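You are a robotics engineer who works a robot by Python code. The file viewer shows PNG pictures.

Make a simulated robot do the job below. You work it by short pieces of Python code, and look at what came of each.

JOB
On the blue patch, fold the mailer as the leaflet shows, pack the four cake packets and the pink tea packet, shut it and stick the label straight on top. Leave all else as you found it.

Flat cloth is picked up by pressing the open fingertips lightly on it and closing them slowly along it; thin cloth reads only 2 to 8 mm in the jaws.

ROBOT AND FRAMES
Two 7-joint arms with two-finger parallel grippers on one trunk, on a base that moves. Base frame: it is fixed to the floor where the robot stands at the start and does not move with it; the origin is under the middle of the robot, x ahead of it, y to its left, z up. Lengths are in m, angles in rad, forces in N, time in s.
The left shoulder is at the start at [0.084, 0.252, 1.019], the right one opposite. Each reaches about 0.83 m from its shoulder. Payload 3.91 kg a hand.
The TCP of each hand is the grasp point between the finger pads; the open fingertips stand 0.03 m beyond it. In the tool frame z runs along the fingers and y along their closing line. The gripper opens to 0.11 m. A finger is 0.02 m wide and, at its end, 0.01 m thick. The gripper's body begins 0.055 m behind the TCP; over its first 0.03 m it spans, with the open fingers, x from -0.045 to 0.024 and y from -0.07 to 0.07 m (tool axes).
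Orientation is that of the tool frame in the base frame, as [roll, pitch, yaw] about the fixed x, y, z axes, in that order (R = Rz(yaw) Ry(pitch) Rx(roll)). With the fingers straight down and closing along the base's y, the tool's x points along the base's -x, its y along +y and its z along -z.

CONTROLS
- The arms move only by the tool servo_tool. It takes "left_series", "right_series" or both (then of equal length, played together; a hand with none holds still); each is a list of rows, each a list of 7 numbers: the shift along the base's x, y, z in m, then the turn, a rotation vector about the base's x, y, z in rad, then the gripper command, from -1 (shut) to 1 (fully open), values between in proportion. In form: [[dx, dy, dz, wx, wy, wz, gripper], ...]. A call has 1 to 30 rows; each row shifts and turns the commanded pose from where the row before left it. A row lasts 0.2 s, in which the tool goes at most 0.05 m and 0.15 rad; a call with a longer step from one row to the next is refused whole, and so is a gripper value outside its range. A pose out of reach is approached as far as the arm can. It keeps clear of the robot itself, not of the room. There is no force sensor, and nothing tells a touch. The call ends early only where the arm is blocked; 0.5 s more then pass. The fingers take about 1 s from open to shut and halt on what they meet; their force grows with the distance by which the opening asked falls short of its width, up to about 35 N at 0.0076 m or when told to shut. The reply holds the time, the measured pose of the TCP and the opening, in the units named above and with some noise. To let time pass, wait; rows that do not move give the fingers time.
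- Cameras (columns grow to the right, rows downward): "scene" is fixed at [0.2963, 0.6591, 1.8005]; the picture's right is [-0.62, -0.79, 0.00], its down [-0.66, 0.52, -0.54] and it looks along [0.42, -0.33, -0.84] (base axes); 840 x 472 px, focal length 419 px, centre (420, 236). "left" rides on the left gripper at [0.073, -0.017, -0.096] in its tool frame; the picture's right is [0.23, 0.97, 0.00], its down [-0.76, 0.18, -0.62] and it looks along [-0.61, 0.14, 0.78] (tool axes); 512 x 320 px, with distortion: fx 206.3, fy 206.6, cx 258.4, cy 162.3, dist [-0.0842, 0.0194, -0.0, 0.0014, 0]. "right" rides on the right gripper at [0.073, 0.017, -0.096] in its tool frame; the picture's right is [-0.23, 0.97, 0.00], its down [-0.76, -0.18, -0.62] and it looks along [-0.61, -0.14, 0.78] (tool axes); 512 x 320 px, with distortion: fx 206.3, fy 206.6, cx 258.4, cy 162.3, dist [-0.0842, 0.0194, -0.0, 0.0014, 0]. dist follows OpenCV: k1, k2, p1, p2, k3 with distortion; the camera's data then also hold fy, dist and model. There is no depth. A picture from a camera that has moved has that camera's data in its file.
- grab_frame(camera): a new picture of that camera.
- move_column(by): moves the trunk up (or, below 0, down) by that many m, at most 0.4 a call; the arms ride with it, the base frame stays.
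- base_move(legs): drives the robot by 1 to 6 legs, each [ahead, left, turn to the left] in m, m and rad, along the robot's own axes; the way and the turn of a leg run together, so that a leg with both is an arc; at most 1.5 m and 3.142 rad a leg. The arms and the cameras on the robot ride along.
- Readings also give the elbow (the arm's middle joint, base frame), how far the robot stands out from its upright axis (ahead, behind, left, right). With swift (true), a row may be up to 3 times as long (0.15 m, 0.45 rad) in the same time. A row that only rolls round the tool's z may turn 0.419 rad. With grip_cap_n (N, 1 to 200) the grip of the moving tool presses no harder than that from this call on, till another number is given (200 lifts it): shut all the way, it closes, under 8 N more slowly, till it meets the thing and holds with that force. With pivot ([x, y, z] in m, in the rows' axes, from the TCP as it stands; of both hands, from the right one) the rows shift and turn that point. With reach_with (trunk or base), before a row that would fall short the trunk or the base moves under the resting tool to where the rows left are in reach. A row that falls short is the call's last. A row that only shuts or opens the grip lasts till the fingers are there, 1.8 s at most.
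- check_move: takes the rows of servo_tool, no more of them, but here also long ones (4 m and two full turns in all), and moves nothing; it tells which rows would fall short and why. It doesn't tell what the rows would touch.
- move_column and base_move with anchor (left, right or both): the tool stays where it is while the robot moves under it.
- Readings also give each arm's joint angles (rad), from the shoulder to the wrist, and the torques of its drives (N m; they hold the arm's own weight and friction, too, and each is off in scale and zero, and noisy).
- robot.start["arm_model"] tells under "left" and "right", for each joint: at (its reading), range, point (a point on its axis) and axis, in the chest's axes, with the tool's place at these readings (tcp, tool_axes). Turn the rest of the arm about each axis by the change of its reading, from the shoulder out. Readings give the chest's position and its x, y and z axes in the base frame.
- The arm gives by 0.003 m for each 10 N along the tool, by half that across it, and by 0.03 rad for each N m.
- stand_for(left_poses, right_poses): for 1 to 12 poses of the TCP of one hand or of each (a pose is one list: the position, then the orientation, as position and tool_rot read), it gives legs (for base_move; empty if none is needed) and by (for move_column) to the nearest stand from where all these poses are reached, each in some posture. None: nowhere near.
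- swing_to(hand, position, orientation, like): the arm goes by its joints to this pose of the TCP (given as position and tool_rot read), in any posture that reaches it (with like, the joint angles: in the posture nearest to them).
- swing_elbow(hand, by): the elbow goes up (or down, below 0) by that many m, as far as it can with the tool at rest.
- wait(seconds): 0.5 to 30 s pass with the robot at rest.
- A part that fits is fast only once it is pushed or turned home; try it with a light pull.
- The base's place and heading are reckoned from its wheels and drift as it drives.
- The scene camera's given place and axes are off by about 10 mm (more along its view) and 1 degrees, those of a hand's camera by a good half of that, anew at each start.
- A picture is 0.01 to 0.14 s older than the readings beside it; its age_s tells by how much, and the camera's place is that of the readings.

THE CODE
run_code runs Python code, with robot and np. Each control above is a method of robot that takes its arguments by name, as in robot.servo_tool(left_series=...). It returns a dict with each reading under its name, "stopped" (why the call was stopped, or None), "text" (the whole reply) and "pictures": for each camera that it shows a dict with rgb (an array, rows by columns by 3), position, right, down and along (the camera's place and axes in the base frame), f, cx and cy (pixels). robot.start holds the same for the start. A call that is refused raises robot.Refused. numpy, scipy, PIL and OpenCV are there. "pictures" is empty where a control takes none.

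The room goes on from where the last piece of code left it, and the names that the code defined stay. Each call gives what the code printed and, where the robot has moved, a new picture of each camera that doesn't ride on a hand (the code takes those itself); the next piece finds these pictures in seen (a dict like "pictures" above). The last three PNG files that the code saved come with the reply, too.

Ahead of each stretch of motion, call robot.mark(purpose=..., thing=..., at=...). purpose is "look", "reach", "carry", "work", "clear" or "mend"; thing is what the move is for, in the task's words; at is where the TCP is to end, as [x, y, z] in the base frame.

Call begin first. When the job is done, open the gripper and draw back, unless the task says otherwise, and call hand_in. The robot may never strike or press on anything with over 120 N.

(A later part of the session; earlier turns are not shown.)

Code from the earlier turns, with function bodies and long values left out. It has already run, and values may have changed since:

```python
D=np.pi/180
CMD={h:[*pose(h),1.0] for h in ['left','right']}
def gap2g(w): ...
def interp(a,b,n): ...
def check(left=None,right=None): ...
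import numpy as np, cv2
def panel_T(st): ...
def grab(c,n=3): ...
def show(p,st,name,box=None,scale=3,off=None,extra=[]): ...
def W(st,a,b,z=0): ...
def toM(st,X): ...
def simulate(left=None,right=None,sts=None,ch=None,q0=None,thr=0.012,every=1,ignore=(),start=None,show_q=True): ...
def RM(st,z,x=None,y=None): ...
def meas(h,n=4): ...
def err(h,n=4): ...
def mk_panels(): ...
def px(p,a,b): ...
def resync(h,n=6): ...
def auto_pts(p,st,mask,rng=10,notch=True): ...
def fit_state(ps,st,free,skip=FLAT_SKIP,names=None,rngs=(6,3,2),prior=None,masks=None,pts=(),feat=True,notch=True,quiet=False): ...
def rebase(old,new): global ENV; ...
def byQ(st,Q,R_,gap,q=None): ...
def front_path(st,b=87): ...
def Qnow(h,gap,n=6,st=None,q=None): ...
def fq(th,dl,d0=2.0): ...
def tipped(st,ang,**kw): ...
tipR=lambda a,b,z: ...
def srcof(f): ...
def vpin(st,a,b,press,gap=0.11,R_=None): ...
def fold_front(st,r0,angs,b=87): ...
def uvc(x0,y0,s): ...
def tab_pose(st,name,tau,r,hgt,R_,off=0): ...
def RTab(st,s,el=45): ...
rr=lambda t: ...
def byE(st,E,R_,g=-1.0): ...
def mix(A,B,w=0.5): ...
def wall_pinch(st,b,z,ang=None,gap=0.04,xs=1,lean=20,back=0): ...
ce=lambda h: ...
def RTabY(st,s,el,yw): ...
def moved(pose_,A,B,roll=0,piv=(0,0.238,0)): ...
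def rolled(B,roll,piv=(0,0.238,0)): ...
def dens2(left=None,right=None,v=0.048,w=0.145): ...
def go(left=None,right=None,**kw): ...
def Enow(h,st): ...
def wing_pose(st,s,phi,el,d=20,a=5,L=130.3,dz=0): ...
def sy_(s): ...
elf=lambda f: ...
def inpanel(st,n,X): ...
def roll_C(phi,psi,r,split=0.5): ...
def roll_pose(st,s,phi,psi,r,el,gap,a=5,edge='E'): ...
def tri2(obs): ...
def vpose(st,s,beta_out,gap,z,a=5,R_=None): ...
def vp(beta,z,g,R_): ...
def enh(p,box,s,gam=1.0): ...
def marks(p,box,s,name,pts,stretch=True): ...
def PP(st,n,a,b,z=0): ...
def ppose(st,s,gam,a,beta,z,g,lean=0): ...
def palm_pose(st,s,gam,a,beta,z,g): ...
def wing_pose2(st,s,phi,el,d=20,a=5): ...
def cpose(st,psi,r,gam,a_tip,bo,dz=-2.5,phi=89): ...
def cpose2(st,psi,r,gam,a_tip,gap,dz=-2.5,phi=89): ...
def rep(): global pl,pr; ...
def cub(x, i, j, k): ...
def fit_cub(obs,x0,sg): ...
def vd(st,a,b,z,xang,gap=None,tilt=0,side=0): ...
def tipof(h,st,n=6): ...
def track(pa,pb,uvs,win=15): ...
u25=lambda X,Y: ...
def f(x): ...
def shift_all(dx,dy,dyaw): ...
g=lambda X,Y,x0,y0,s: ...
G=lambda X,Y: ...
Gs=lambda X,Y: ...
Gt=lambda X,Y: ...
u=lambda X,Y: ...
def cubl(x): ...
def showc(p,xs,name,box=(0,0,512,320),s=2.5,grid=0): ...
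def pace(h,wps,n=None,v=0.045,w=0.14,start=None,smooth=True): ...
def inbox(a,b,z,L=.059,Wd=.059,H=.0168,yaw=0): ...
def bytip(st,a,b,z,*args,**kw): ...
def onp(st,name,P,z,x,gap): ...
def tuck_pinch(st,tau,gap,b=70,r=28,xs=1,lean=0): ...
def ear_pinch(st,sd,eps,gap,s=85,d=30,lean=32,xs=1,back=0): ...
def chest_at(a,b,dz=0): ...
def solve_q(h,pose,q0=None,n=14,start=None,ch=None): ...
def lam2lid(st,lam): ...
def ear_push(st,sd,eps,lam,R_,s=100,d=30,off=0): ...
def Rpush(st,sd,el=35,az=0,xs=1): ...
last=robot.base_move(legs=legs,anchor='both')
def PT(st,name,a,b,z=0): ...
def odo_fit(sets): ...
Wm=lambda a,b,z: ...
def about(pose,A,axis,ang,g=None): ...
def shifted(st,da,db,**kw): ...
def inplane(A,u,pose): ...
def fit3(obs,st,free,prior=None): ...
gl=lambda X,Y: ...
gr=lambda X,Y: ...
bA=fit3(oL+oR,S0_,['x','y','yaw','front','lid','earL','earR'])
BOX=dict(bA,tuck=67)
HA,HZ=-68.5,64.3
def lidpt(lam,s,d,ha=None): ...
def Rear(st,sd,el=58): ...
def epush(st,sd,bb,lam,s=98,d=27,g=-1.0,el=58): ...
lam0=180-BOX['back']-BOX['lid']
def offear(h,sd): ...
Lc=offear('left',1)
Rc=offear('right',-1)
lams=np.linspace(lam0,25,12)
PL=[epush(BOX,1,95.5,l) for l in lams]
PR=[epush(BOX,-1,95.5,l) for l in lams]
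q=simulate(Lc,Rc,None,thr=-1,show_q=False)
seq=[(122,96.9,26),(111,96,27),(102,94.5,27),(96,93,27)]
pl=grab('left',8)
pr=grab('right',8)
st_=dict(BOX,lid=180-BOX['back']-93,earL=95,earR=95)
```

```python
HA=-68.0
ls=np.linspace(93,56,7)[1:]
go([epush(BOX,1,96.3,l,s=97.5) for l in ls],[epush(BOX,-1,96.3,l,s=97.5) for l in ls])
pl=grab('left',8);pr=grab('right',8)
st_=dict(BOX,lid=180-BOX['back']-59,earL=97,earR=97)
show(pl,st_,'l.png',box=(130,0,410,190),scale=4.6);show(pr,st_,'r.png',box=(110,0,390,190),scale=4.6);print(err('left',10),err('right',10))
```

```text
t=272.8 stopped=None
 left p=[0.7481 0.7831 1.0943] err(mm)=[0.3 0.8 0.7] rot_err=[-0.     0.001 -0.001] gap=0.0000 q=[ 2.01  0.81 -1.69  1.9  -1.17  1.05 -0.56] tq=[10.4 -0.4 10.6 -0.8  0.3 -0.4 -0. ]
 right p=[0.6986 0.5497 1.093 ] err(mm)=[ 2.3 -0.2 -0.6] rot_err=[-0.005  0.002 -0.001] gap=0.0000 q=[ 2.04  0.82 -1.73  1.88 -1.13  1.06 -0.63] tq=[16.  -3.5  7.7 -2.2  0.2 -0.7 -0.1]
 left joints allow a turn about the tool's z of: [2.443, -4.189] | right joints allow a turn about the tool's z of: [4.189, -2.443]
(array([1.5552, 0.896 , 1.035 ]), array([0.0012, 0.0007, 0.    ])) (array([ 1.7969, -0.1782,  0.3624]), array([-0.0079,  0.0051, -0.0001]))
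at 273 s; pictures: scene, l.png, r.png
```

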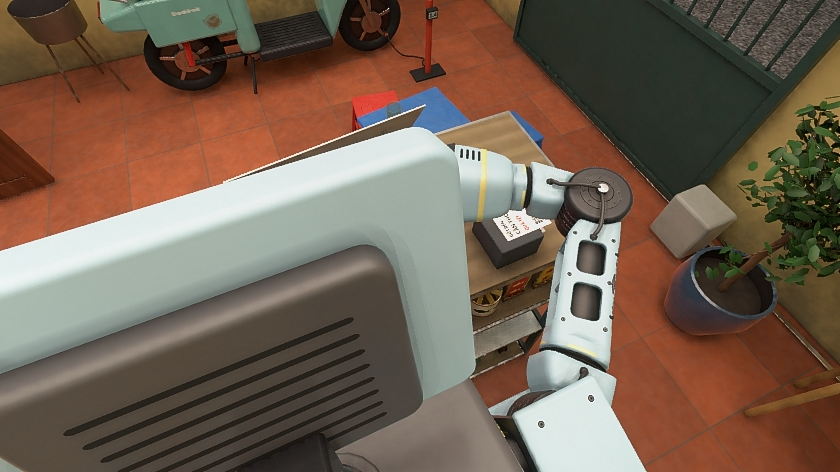

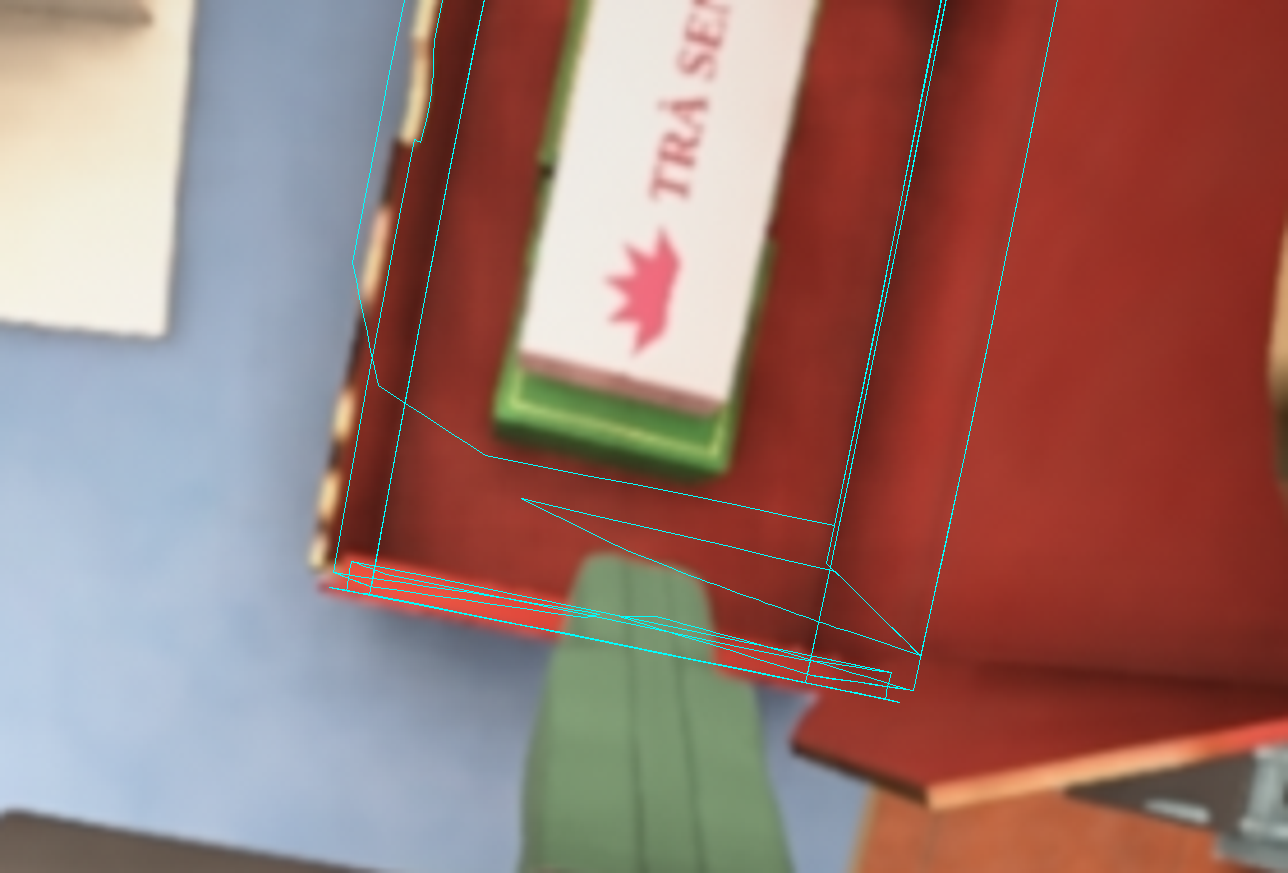

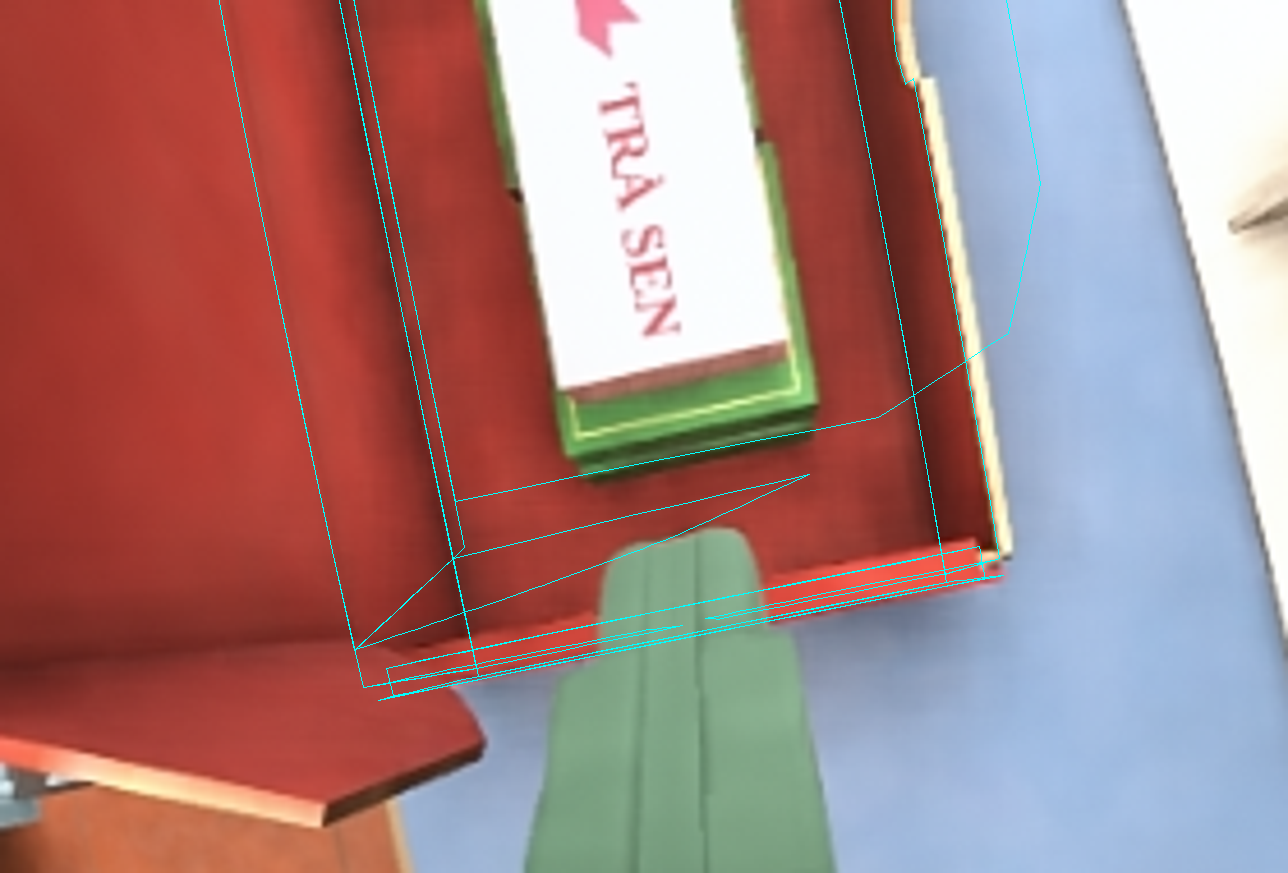

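```python
def fork(st,sd,lam,bb=95,d=27,back=0,phi=25,s=101,ha=None):
    l=lam*D;u=np.array([np.cos(l),0,np.sin(l)]);n=np.array([np.sin(l),0,-np.cos(l)]);B=np.array([0,sd,0.])
    z=-B*np.cos(phi*D)+n*np.sin(phi*D);y=n*np.cos(phi*D)+B*np.sin(phi*D);G=(d+1.1+back)/np.cos(phi*D)
    E=np.array([HA if ha is None else ha,0,HZ])+s*u+d*n+bb*B;R_=RM(st,z,x=u)
    return [W(st,*((E-G/2*y)/1000))-R_@np.array([0,0,.0287]),R_,gap2g(G/1000)]
HA=-69.5
def tofork(h,sd):
    cur=CMD[h];pre=fork(BOX,sd,95,bb=143,d=30,back=12);m=interp(cur,pre,10)
    return pace(h,[[cur[0]+W(BOX,0,sd*0.05,0.012)-W(BOX,0,0),m[2][1],gap2g(0.012)],pre])
Lc=tofork('left',1);Rc=tofork('right',-1);print(len(Lc),len(Rc))
q=simulate(Lc,Rc,BOX,thr=0.03);print(check(Lc,Rc))
lams=np.linspace(95,26,12)
PL=[fork(BOX,1,l) for l in lams];PR=[fork(BOX,-1,l) for l in lams]
simulate(PL,PR,[dict(BOX,back=86.5,lid=180-86.5-l,earL=96,earR=96) for l in lams],q0=q,thr=0.04)
```

```text
9 9
   ('left', 'fingers', 'earL') 5.4 mm @4
   ('left', 'fingers', 'lid') 23.2 mm @7
   ('right', 'fingers', 'earR') 5.1 mm @4
   ('right', 'fingers', 'lid') 23.2 mm @7
left q end [ 0.52  1.28 -0.62  2.42 -0.11  0.15 -2.  ] margin [0.99 1.22 0.9  0.09 1.71 1.05 1.01] elbow [-0.361  0.709  0.175]
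right q end [ 0.66  1.34 -0.77  2.38  0.18  0.23 -2.25] margin [0.97 1.2  0.87 0.13 1.75 1.04 0.75] elbow [-0.347 -0.427  0.198]
every row is in reach
   ('left', 'fingers', 'earL') 0.6 mm @0
   ('left', 'fingers', 'front') 26.4 mm @11
   ('left', 'fingers', 'ftL') 13.2 mm @11
   ('left', 'fingers', 'inL') 7.9 mm @11
   ('left', 'fingers', 'lid') 1.1 mm @0
   ('left', 'fingers', 'outL') 10.5 mm @11
   ('left', 'fingers', 'spL') 7.9 mm @11
   ('left', 'fingers', 'tuck') 18.6 mm @0
   ('right', 'fingers', 'earR') 0.7 mm @0
   ('right', 'fingers', 'front') 26.4 mm @11
   ('right', 'fingers', 'ftR') 14.0 mm @11
   ('right', 'fingers', 'inR') 7.9 mm @11
   ('right', 'fingers', 'lid') 1.2 mm @0
   ('right', 'fingers', 'outR') 10.5 mm @11
   ('right', 'fingers', 'spR') 7.9 mm @11
   ('right', 'fingers', 'tuck') 18.6 mm @0
left q end [ 2.2   0.84 -2.37  1.96  0.47  0.36 -1.09] margin [0.76 1.24 0.2  0.08 2.39 1.65 1.08] elbow [-0.183  0.632  0.343]
right q end [ 2.23  0.83 -2.4   1.93  0.46  0.42 -1.08] margin [0.74 1.23 0.16 0.11 2.4  1.59 0.85] elbow [-0.174 -0.338  0.349]
at 273 s; pictures: scene
```

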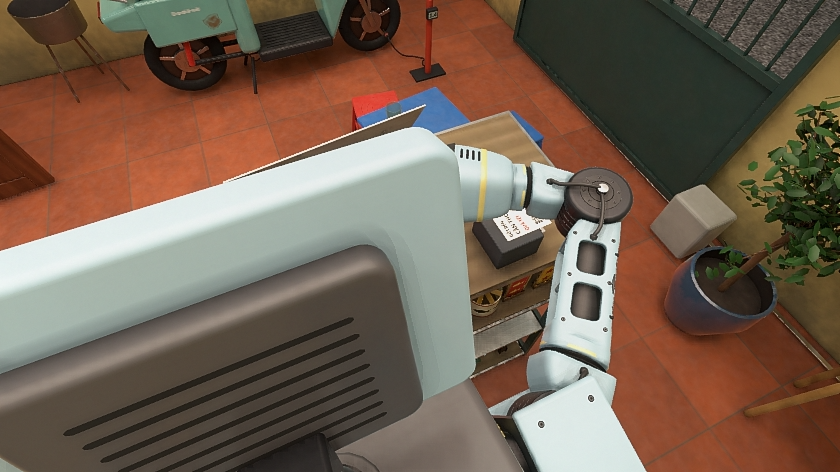

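```python
def tofork(h,sd):
    cur=CMD[h];pre=fork(BOX,sd,95,bb=146,d=31,back=12,phi=20);m=interp(cur,pre,10)
    mid=[W(BOX,-0.005,sd*0.172,0.165),m[3][1],gap2g(0.016)]
    return pace(h,[mid,pre])
Lc=tofork('left',1);Rc=tofork('right',-1);print(len(Lc),len(Rc))
q=simulate(Lc,Rc,BOX,thr=0.03);print(check(Lc,Rc))
def fk(sd,l,**kw):
    t=np.clip((95-l)/70,0,1);return fork(BOX,sd,l,d=30-3*t*0,phi=20+6*t,**kw)
PL=[fk(1,l) for l in lams];PR=[fk(-1,l) for l in lams]
simulate(PL,PR,[dict(BOX,back=86.5,lid=180-86.5-l,earL=96,earR=96) for l in lams],q0=q,thr=0.012);print(check(Lc+PL,Rc+PR))
```

```text
8 8
   ('left', 'fingers', 'earL') 11.4 mm @4
   ('right', 'fingers', 'earR') 11.1 mm @4
left q end [ 0.8   1.34 -0.91  2.35  0.1   0.29 -2.16] margin [1.   1.21 0.91 0.16 1.71 1.06 0.84] elbow [-0.348  0.715  0.204]
right q end [ 0.97  1.38 -1.07  2.32  0.18  0.36 -2.22] margin [0.98 1.19 0.88 0.2  1.76 1.05 0.78] elbow [-0.334 -0.429  0.219]
every row is in reach
   ('left', 'fingers', 'earL') 0.8 mm @9
   ('left', 'fingers', 'ftL') 10.6 mm @11
   ('left', 'fingers', 'inL') 5.6 mm @11
   ('left', 'fingers', 'lid') 0.8 mm @8
   ('left', 'fingers', 'outL') 8.2 mm @11
   ('left', 'fingers', 'spL') 5.6 mm @11
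   ('right', 'fingers', 'earR') 0.7 mm @9
   ('right', 'fingers', 'ftR') 11.3 mm @11
   ('right', 'fingers', 'inR') 5.6 mm @11
   ('right', 'fingers', 'lid') 0.7 mm @0
   ('right', 'fingers', 'outR') 8.2 mm @11
   ('right', 'fingers', 'spR') 5.6 mm @11
left q end [ 2.18  0.86 -2.32  1.96  0.36  0.32 -0.98] margin [0.79 1.26 0.25 0.14 2.5  1.68 0.97] elbow [-0.184  0.635  0.337]
right q end [ 2.17  0.86 -2.32  1.93  0.29  0.38 -0.93] margin [0.79 1.27 0.25 0.17 2.57 1.63 0.85] elbow [-0.177 -0.345  0.336]
every row is in reach
at 273 s; pictures: scene
```

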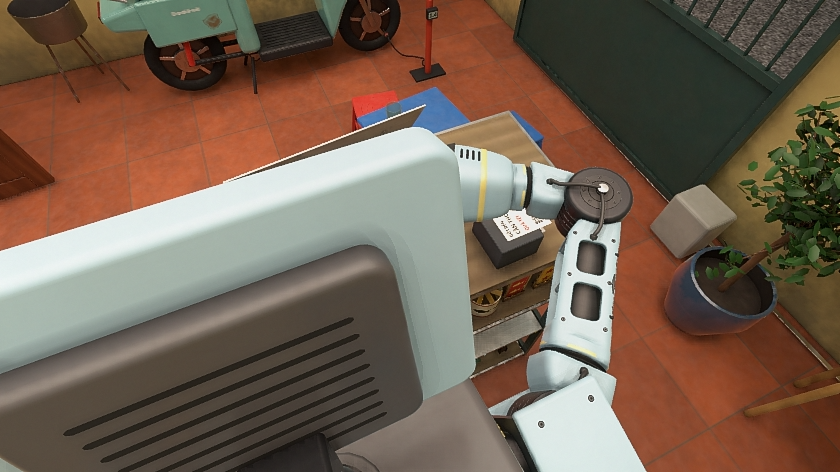

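```python
robot.mark(purpose='mend',thing='mailer: lid with its ears',at=[float(v) for v in Lc[-1][0]])
go(Lc,Rc)
pl=grab('left',8);pr=grab('right',8)
show(pl,BOX,'l.png',scale=2.5);show(pr,BOX,'r.png',scale=2.5);print(err('left',10),err('right',10))
```

```text
t=275.1 stopped=None
 left p=[0.6732 0.8475 1.1106] err(mm)=[1.5 1.3 1.6] rot_err=[-0.001  0.002  0.   ] gap=0.0469 q=[ 0.92  1.37 -1.01  2.36  0.21  0.29 -2.24] tq=[ 5.1  6.5  8.2  2.1  0.3  0.4 -0.1]
 right p=[0.6013 0.5252 1.1089] err(mm)=[ 0.9  1.1 -0.1] rot_err=[-0.009  0.005  0.001] gap=0.0465 q=[ 1.04  1.39 -1.13  2.33  0.19  0.35 -2.21] tq=[ 9.2  4.3  5.7  0.8  0.2  0.5 -0.2]
 left joints allow a turn about the tool's z of: [2.094, -5.934] | right joints allow a turn about the tool's z of: [5.76, -2.094]
(array([2.2234, 0.7564, 4.0374]), array([-0.0015,  0.0018,  0.0016])) (array([0.4317, 1.9186, 0.649 ]), array([-0.0085,  0.0044,  0.0024]))
at 275 s; pictures: scene, l.png, r.png
```

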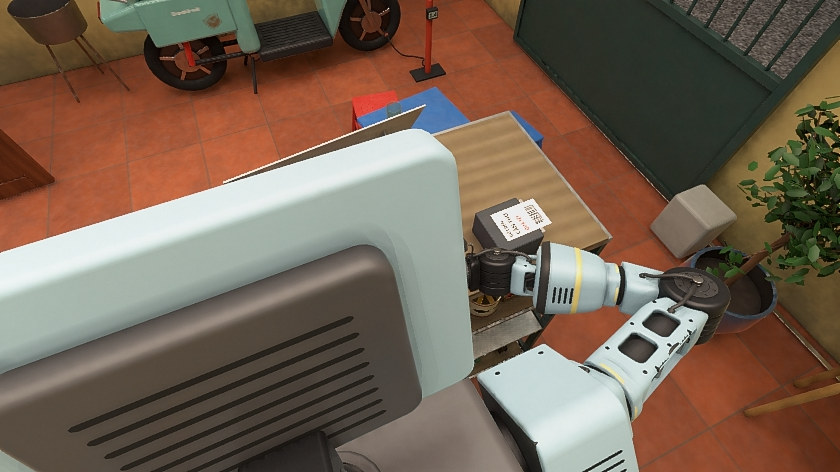

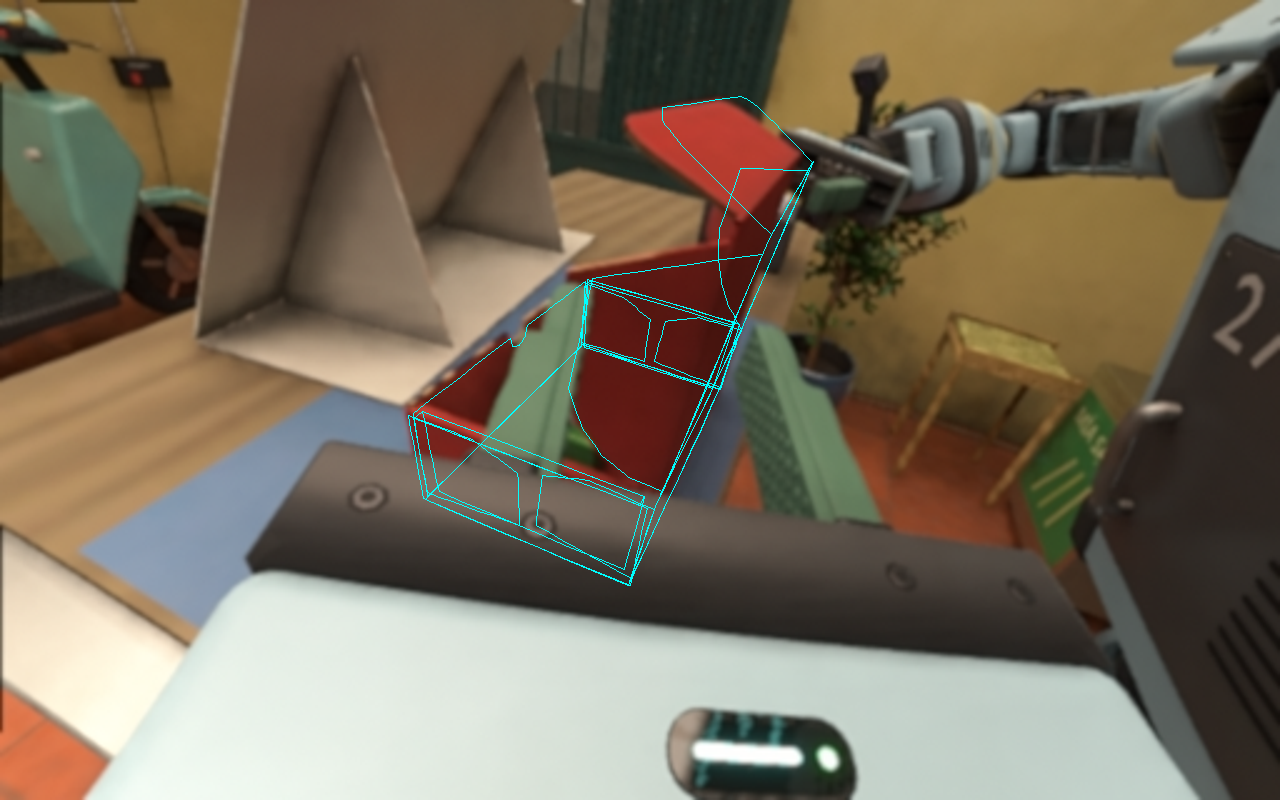

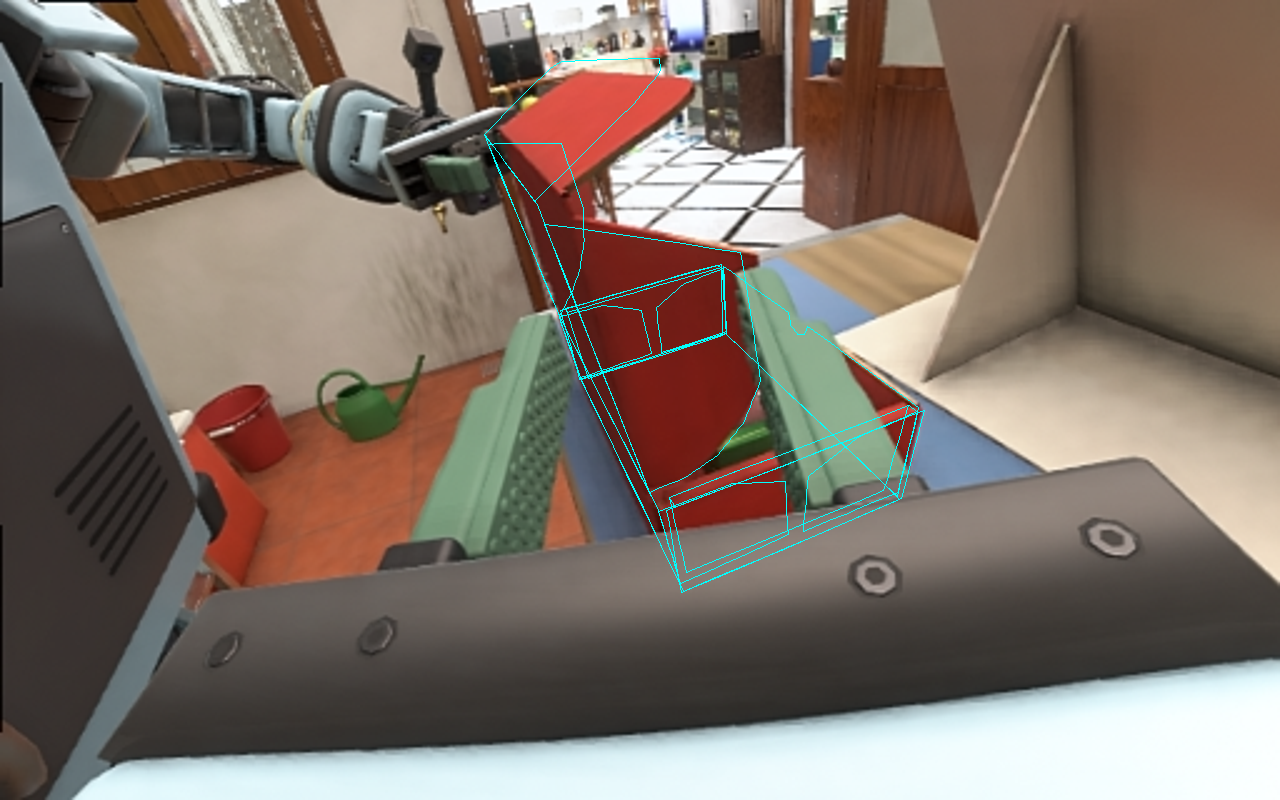

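```python
resync('left',10);resync('right',10)
def fk(sd,l,G=33,bb=95.5,back=0,s=101):
    t=np.clip((93-l)/68,0,1);phi=20+6*t
    return fork(BOX,sd,l,bb=bb,d=G*np.cos(phi*D)-1.1,back=back,phi=phi,s=s)
seq=[dict(bb=124,back=10),dict(bb=110,back=6),dict(bb=101,back=3),dict(bb=95.5,back=0)]
go([fk(1,92.5,**k) for k in seq],[fk(-1,92.5,**k) for k in seq])
pl=grab('left',8);pr=grab('right',8)
st_=dict(BOX,lid=180-BOX['back']-92.5,earL=96,earR=96)
show(pl,st_,'l.png',box=(130,0,410,220),scale=4.2);show(pr,st_,'r.png',box=(110,0,390,220),scale=4.2);print(err('left',10),err('right',10))
```

```text
t=276.2 stopped=None
 left p=[0.6704 0.7986 1.1064] err(mm)=[-0.5  1.6 -3.2] rot_err=[ 0.001 -0.001  0.003] gap=0.0355 q=[ 1.06  1.21 -1.15  2.37  0.09  0.1  -2.12] tq=[ 6.1  4.   7.9  3.6  0.1  0.5 -0.1]
 right p=[0.6206 0.566  1.1087] err(mm)=[ 0.2 -3.  -0.9] rot_err=[-0.001 -0.002  0.004] gap=0.0327 q=[ 1.13  1.24 -1.2   2.34  0.1   0.2  -2.1 ] tq=[10.2  1.9  5.6  2.4  0.   0.3 -0.1]
 left joints allow a turn about the tool's z of: [2.269, -6.283] | right joints allow a turn about the tool's z of: [6.109, -2.094]
(array([-1.3284,  0.6218, -2.102 ]), array([ 0.001 , -0.0007,  0.0028])) (array([-0.7056, -2.3563, -0.0494]), array([-0.0005,  0.0001,  0.002 ]))
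at 276 s; pictures: scene, l.png, r.png
```

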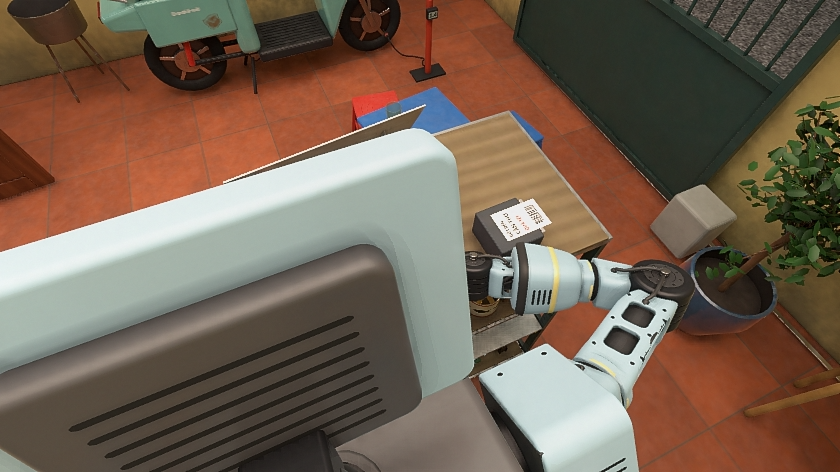

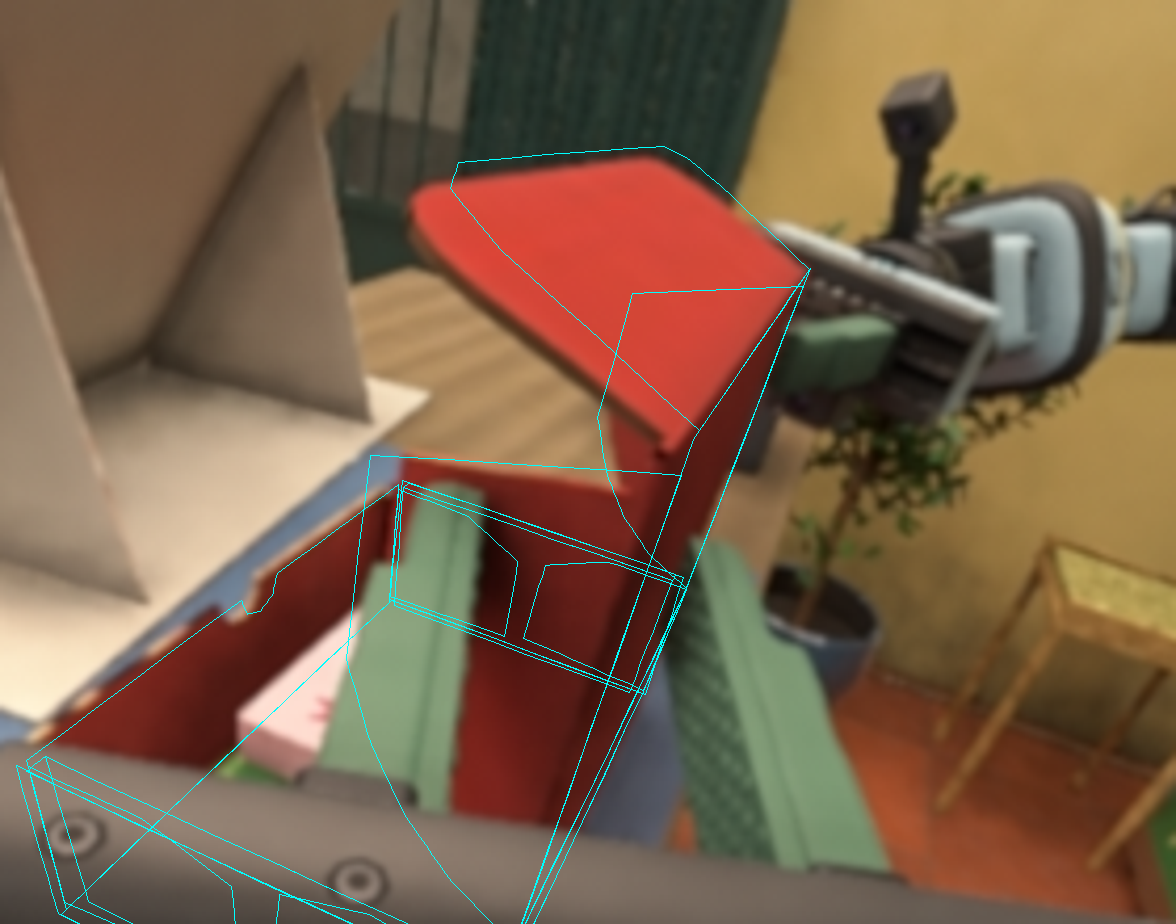

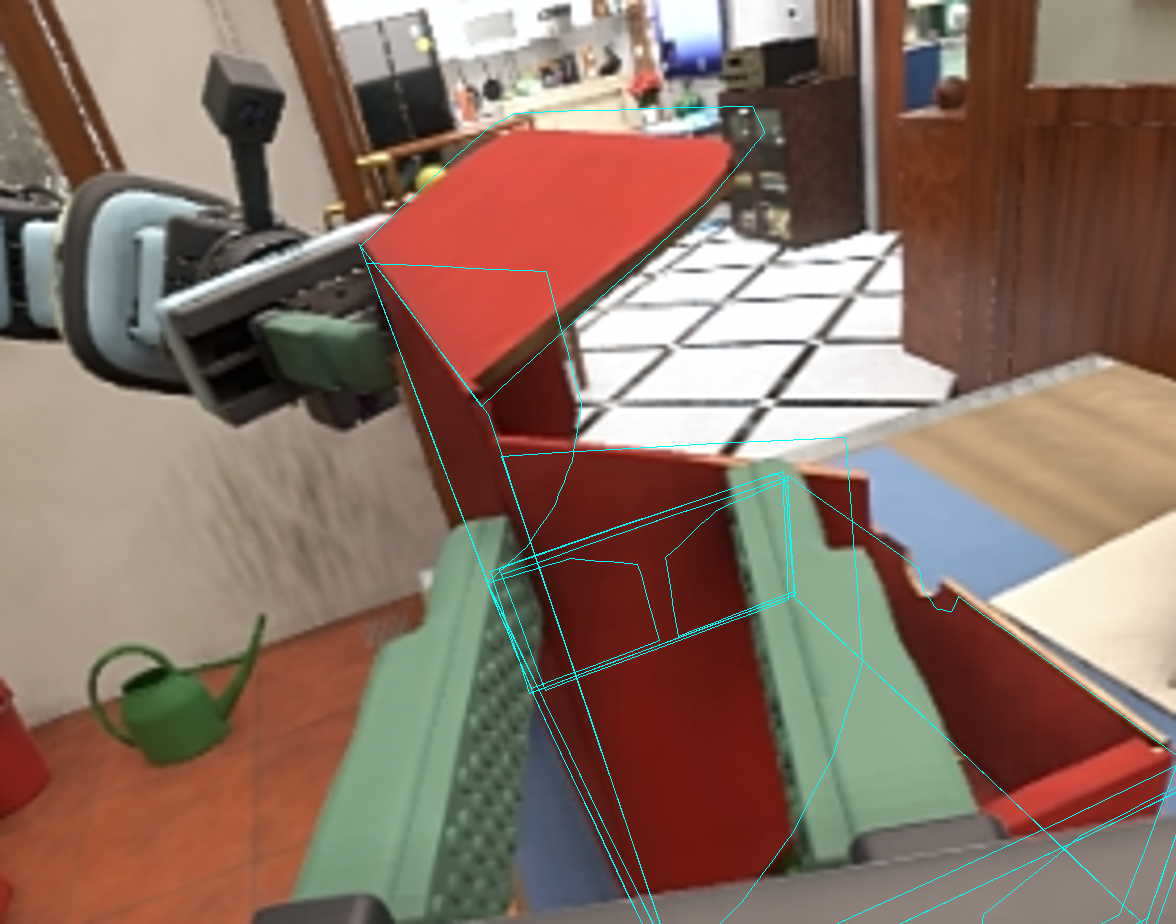

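```python
gl=lambda X,Y:g(X,Y,130,0,4.2);gr=lambda X,Y:g(X,Y,110,0,4.2)
oL=[(pl,'lid',(-258.5,97.1),gl(667,450)),(pl,'lid',(-258.5,-97.1),gl(806,272)),(pl,'earL',(-234,150),gl(402,461)),(pl,'front',(128.1,-10.8),gl(255,578)),(pl,'front',(128.1,10.8),gl(218,610))]
oR=[(pr,'lid',(-258.5,-97.1),gr(474,394)),(pr,'lid',(-258.5,97.1),gr(360,248)),(pr,'earR',(-234,-150),gr(868,475)),(pr,'front',(128.1,-10.8),gr(945,581)),(pr,'front',(128.1,-105.4),gr(1166,742))]
bL=fit3(oL,st_,['x','y','yaw','lid','earL']);bR=fit3(oR,st_,['x','y','yaw','lid','earR'])
for h,b_,G in (('left',bL,last['left_finger_gap']),('right',bR,last['right_finger_gap'])):
    p_,R_=meas(h,10);Rl,tl=panel_T(dict(b_,z=b_['zz']))['lid']
    for sy in (1,-1): print(h,sy,np.round(Rl.T@(p_+R_@np.array([0,sy*G/2,.0287])-tl)*1000+[128.8,0,0],1))
```

```text
res [ 0.1  1.1 -0.6 -0.3 -0.2 -2.6  0.6  0.9  0.3 -0.2]
x=0.7177±0.0013, y=0.6761±0.0017, yaw=-0.2212±0.0076, lid=1.033±0.76, earL=112.7±1.4 | in BOX [2.5 8.9 0. ] yaw -0.18
res [-0.4 -0.2 -0.2 -1.8  0.4 -0.3 -0.6 -0.1  0.3  0.4]
x=0.7174±0.0014, y=0.6783±0.00087, yaw=-0.2213±0.0061, lid=0.8067±0.58, earR=68.37±2.2 | in BOX [ 1.7 10.9  0. ] yaw -0.18
left 1 [-99.3  74.9  -5.4]
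left -1 [-99.1  87.3  27.9]
right 1 [-100.9 -108.9   29.5]
right -1 [-101.2  -97.9   -1.2]
at 276 s; pictures: none, as the robot has not moved
```

```python
BOX=dict(BOX,x=(bL['x']+bR['x'])/2,y=(bL['y']+bR['y'])/2,yaw=(bL['yaw']+bR['yaw'])/2,lid=0.9)
B1=shifted(BOX,0,-6);B2=shifted(BOX,0,-1)
go([fk(1,93,bb=95.5,back=8) if 0 else fork(B1,1,93,bb=94,d=29.5,back=9,phi=20,s=101),fork(B2,1,93,bb=95,d=29.5,back=9,phi=20,s=101)],[fork(B1,-1,93,bb=99,d=29.5,back=9,phi=20,s=101),fork(B2,-1,93,bb=94,d=29.5,back=9,phi=20,s=101)])
pl=grab('left',8);pr=grab('right',8)
st_=dict(BOX,earL=96,earR=96)
show(pl,st_,'l.png',box=(130,0,410,220),scale=4.2);show(pr,st_,'r.png',box=(110,0,390,220),scale=4.2);print(err('left',10),err('right',10))
```

```text
t=277.1 stopped=None
 left p=[0.6687 0.8053 1.1062] err(mm)=[-0.7  0.7 -3.2] rot_err=[-0.002  0.001 -0.004] gap=0.0425 q=[ 1.03  1.23 -1.12  2.37  0.09  0.14 -2.13] tq=[6.3 5.3 8.3 3.6 0.2 0.4 0. ]
 right p=[0.6201 0.5803 1.1101] err(mm)=[ 0.8 -1.4  0.7] rot_err=[0.007 0.002 0.008] gap=0.0428 q=[ 1.12  1.2  -1.19  2.35  0.1   0.14 -2.11] tq=[10.3  2.6  5.8  2.5  0.   0.4 -0.1]
 left joints allow a turn about the tool's z of: [2.094, -6.283] | right joints allow a turn about the tool's z of: [6.283, -2.269]
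(array([-1.4074, -1.4025, -1.601 ]), array([-0.0018,  0.0017, -0.0015])) (array([1.936 , 0.8433, 0.5403]), array([0.0077, 0.0017, 0.0037]))
at 277 s; pictures: scene, l.png, r.png
```

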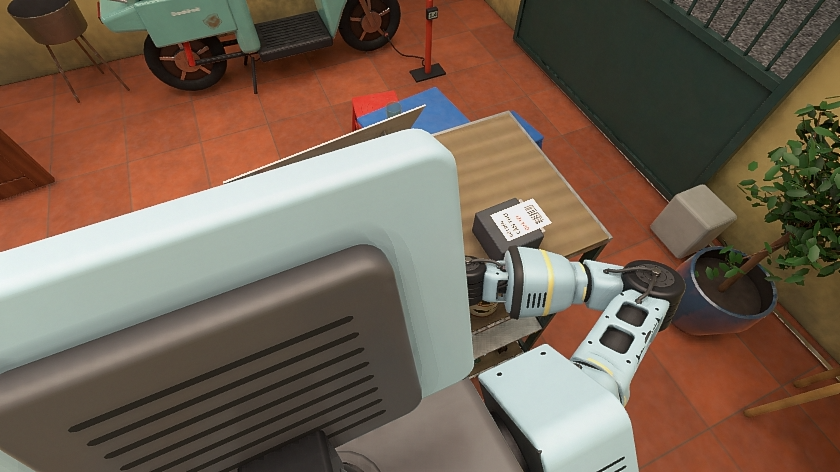

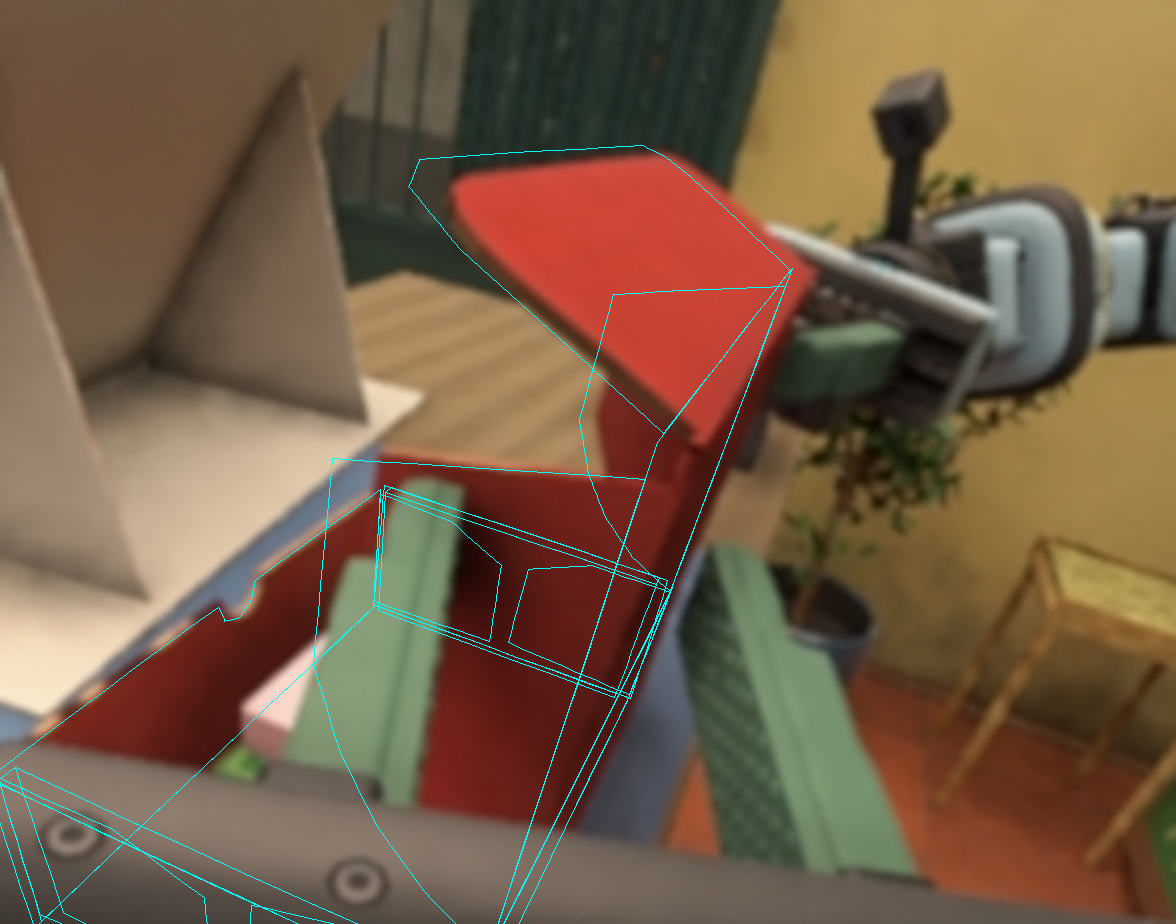

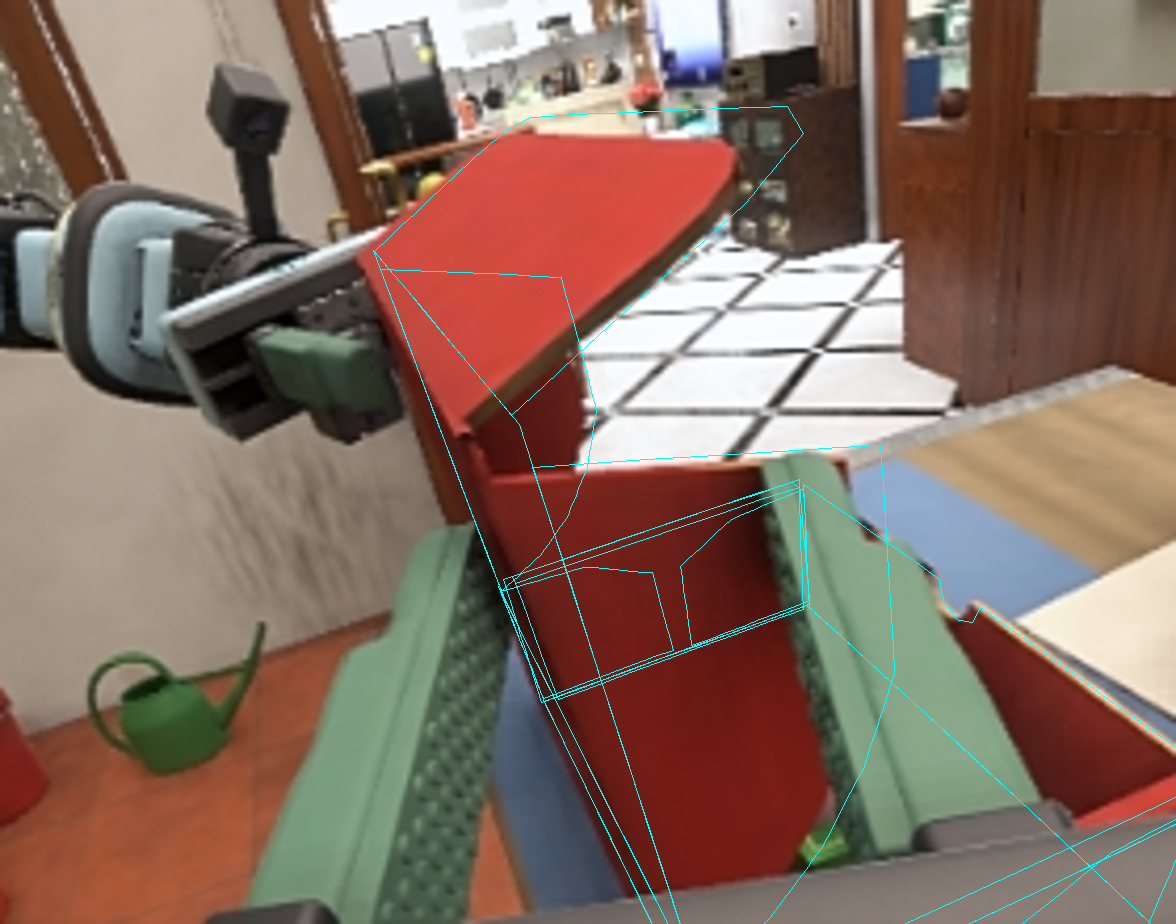

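```python
oL=[(pl,'lid',(-258.5,97.1),gl(696,445)),(pl,'lid',(-258.5,-97.1),gl(814,272)),(pl,'earL',(-234,150),gl(376,450)),(pl,'front',(128.1,-10.8),gl(251,578)),(pl,'front',(128.1,10.8),gl(216,608))]
oR=[(pr,'lid',(-258.5,-97.1),gr(461,433)),(pr,'lid',(-258.5,97.1),gr(360,257)),(pr,'earR',(-234,-150),gr(847,460)),(pr,'front',(128.1,-10.8),gr(976,604))]
bL=fit3(oL,st_,['x','y','yaw','lid','earL']);bR=fit3(oR,st_,['x','y','yaw','lid','earR'])
def fingers_on_lid(h,b_):
    G=last[h+'_finger_gap'];p_,R_=meas(h,10);Rl,tl=panel_T(dict(b_,z=b_['zz']))['lid']
    for sy in (1,-1): print(h,sy,np.round(Rl.T@(p_+R_@np.array([0,sy*G/2,.0287])-tl)*1000+[128.8,0,0],1))
fingers_on_lid('left',bL);fingers_on_lid('right',bR)
print('lam',180-bL['back']-bL['lid'],180-bR['back']-bR['lid'])
```

```text
res [-0.1  2.  -1.8  0.4 -0.  -0.   0.6 -0.2  0.2 -0.9]
x=0.7187±0.0011, y=0.6754±0.0017, yaw=-0.2175±0.012, lid=-2.088±0.81, earL=98.68±1.9 | in BOX [ 1.6 -1.5  0. ] yaw 0.22
res [-0.2  0.4  0.1 -0.8  0.4 -0.9 -0.6  0.7]
x=0.717±0.0018, y=0.6801±0.0014, yaw=-0.2374±0.0065, lid=-1.044±0.77, earR=89.62±2.2 | in BOX [-1.2  2.7  0. ] yaw -0.92
left 1 [-100.3   79.7   -7.1]
left -1 [-98.2  94.1  32.8]
right 1 [-100.3  -97.1   38. ]
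right -1 [-101.9  -83.2   -2.5]
lam 95.977394143317 94.9332791147701
at 277 s; pictures: none, as the robot has not moved
```

```python
BOX=shifted(BOX,0.3,0.5);HA=-69.0
ls=np.linspace(90,60,6)
robot.mark(purpose='work',thing='mailer: lid with its ears',at=[float(v) for v in fk(1,26)[0]])
go([fk(1,l,G=34,bb=95,s=100.5) for l in ls],[fk(-1,l,G=34,bb=93.5,s=100.5) for l in ls])
pl=grab('left',8);pr=grab('right',8)
st_=dict(BOX,lid=180-BOX['back']-60,earL=96,earR=96)
show(pl,st_,'l.png',box=(100,0,410,220),scale=4.2);show(pr,st_,'r.png',box=(110,0,420,220),scale=4.2);print(err('left',10),err('right',10))
```

```text
t=278.8 stopped=None
 left p=[0.7242 0.7949 1.09  ] err(mm)=[-3.5  1.8 -3.8] rot_err=[-0.001 -0.008  0.   ] gap=0.0340 q=[ 1.81  1.15 -1.85  2.21  0.16  0.13 -1.48] tq=[ 7.   0.3  8.5  2.   0.2  0.1 -0.1]
 right p=[0.6788 0.5679 1.0937] err(mm)=[ 1.2 -2.6 -0.1] rot_err=[ 0.007 -0.004  0.002] gap=0.0336 q=[ 1.84  1.1  -1.86  2.18  0.21  0.14 -1.5 ] tq=[12.3 -1.5  6.9  0.1  0.   0.  -0.2]
 left joints allow a turn about the tool's z of: [2.793, -5.411] | right joints allow a turn about the tool's z of: [5.411, -2.793]
(array([-3.2079,  0.4195, -3.4449]), array([-0.0006, -0.0055,  0.003 ])) (array([ 1.5658, -1.6773,  1.072 ]), array([ 0.0068, -0.0011,  0.0015]))
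at 279 s; pictures: scene, l.png, r.png
```

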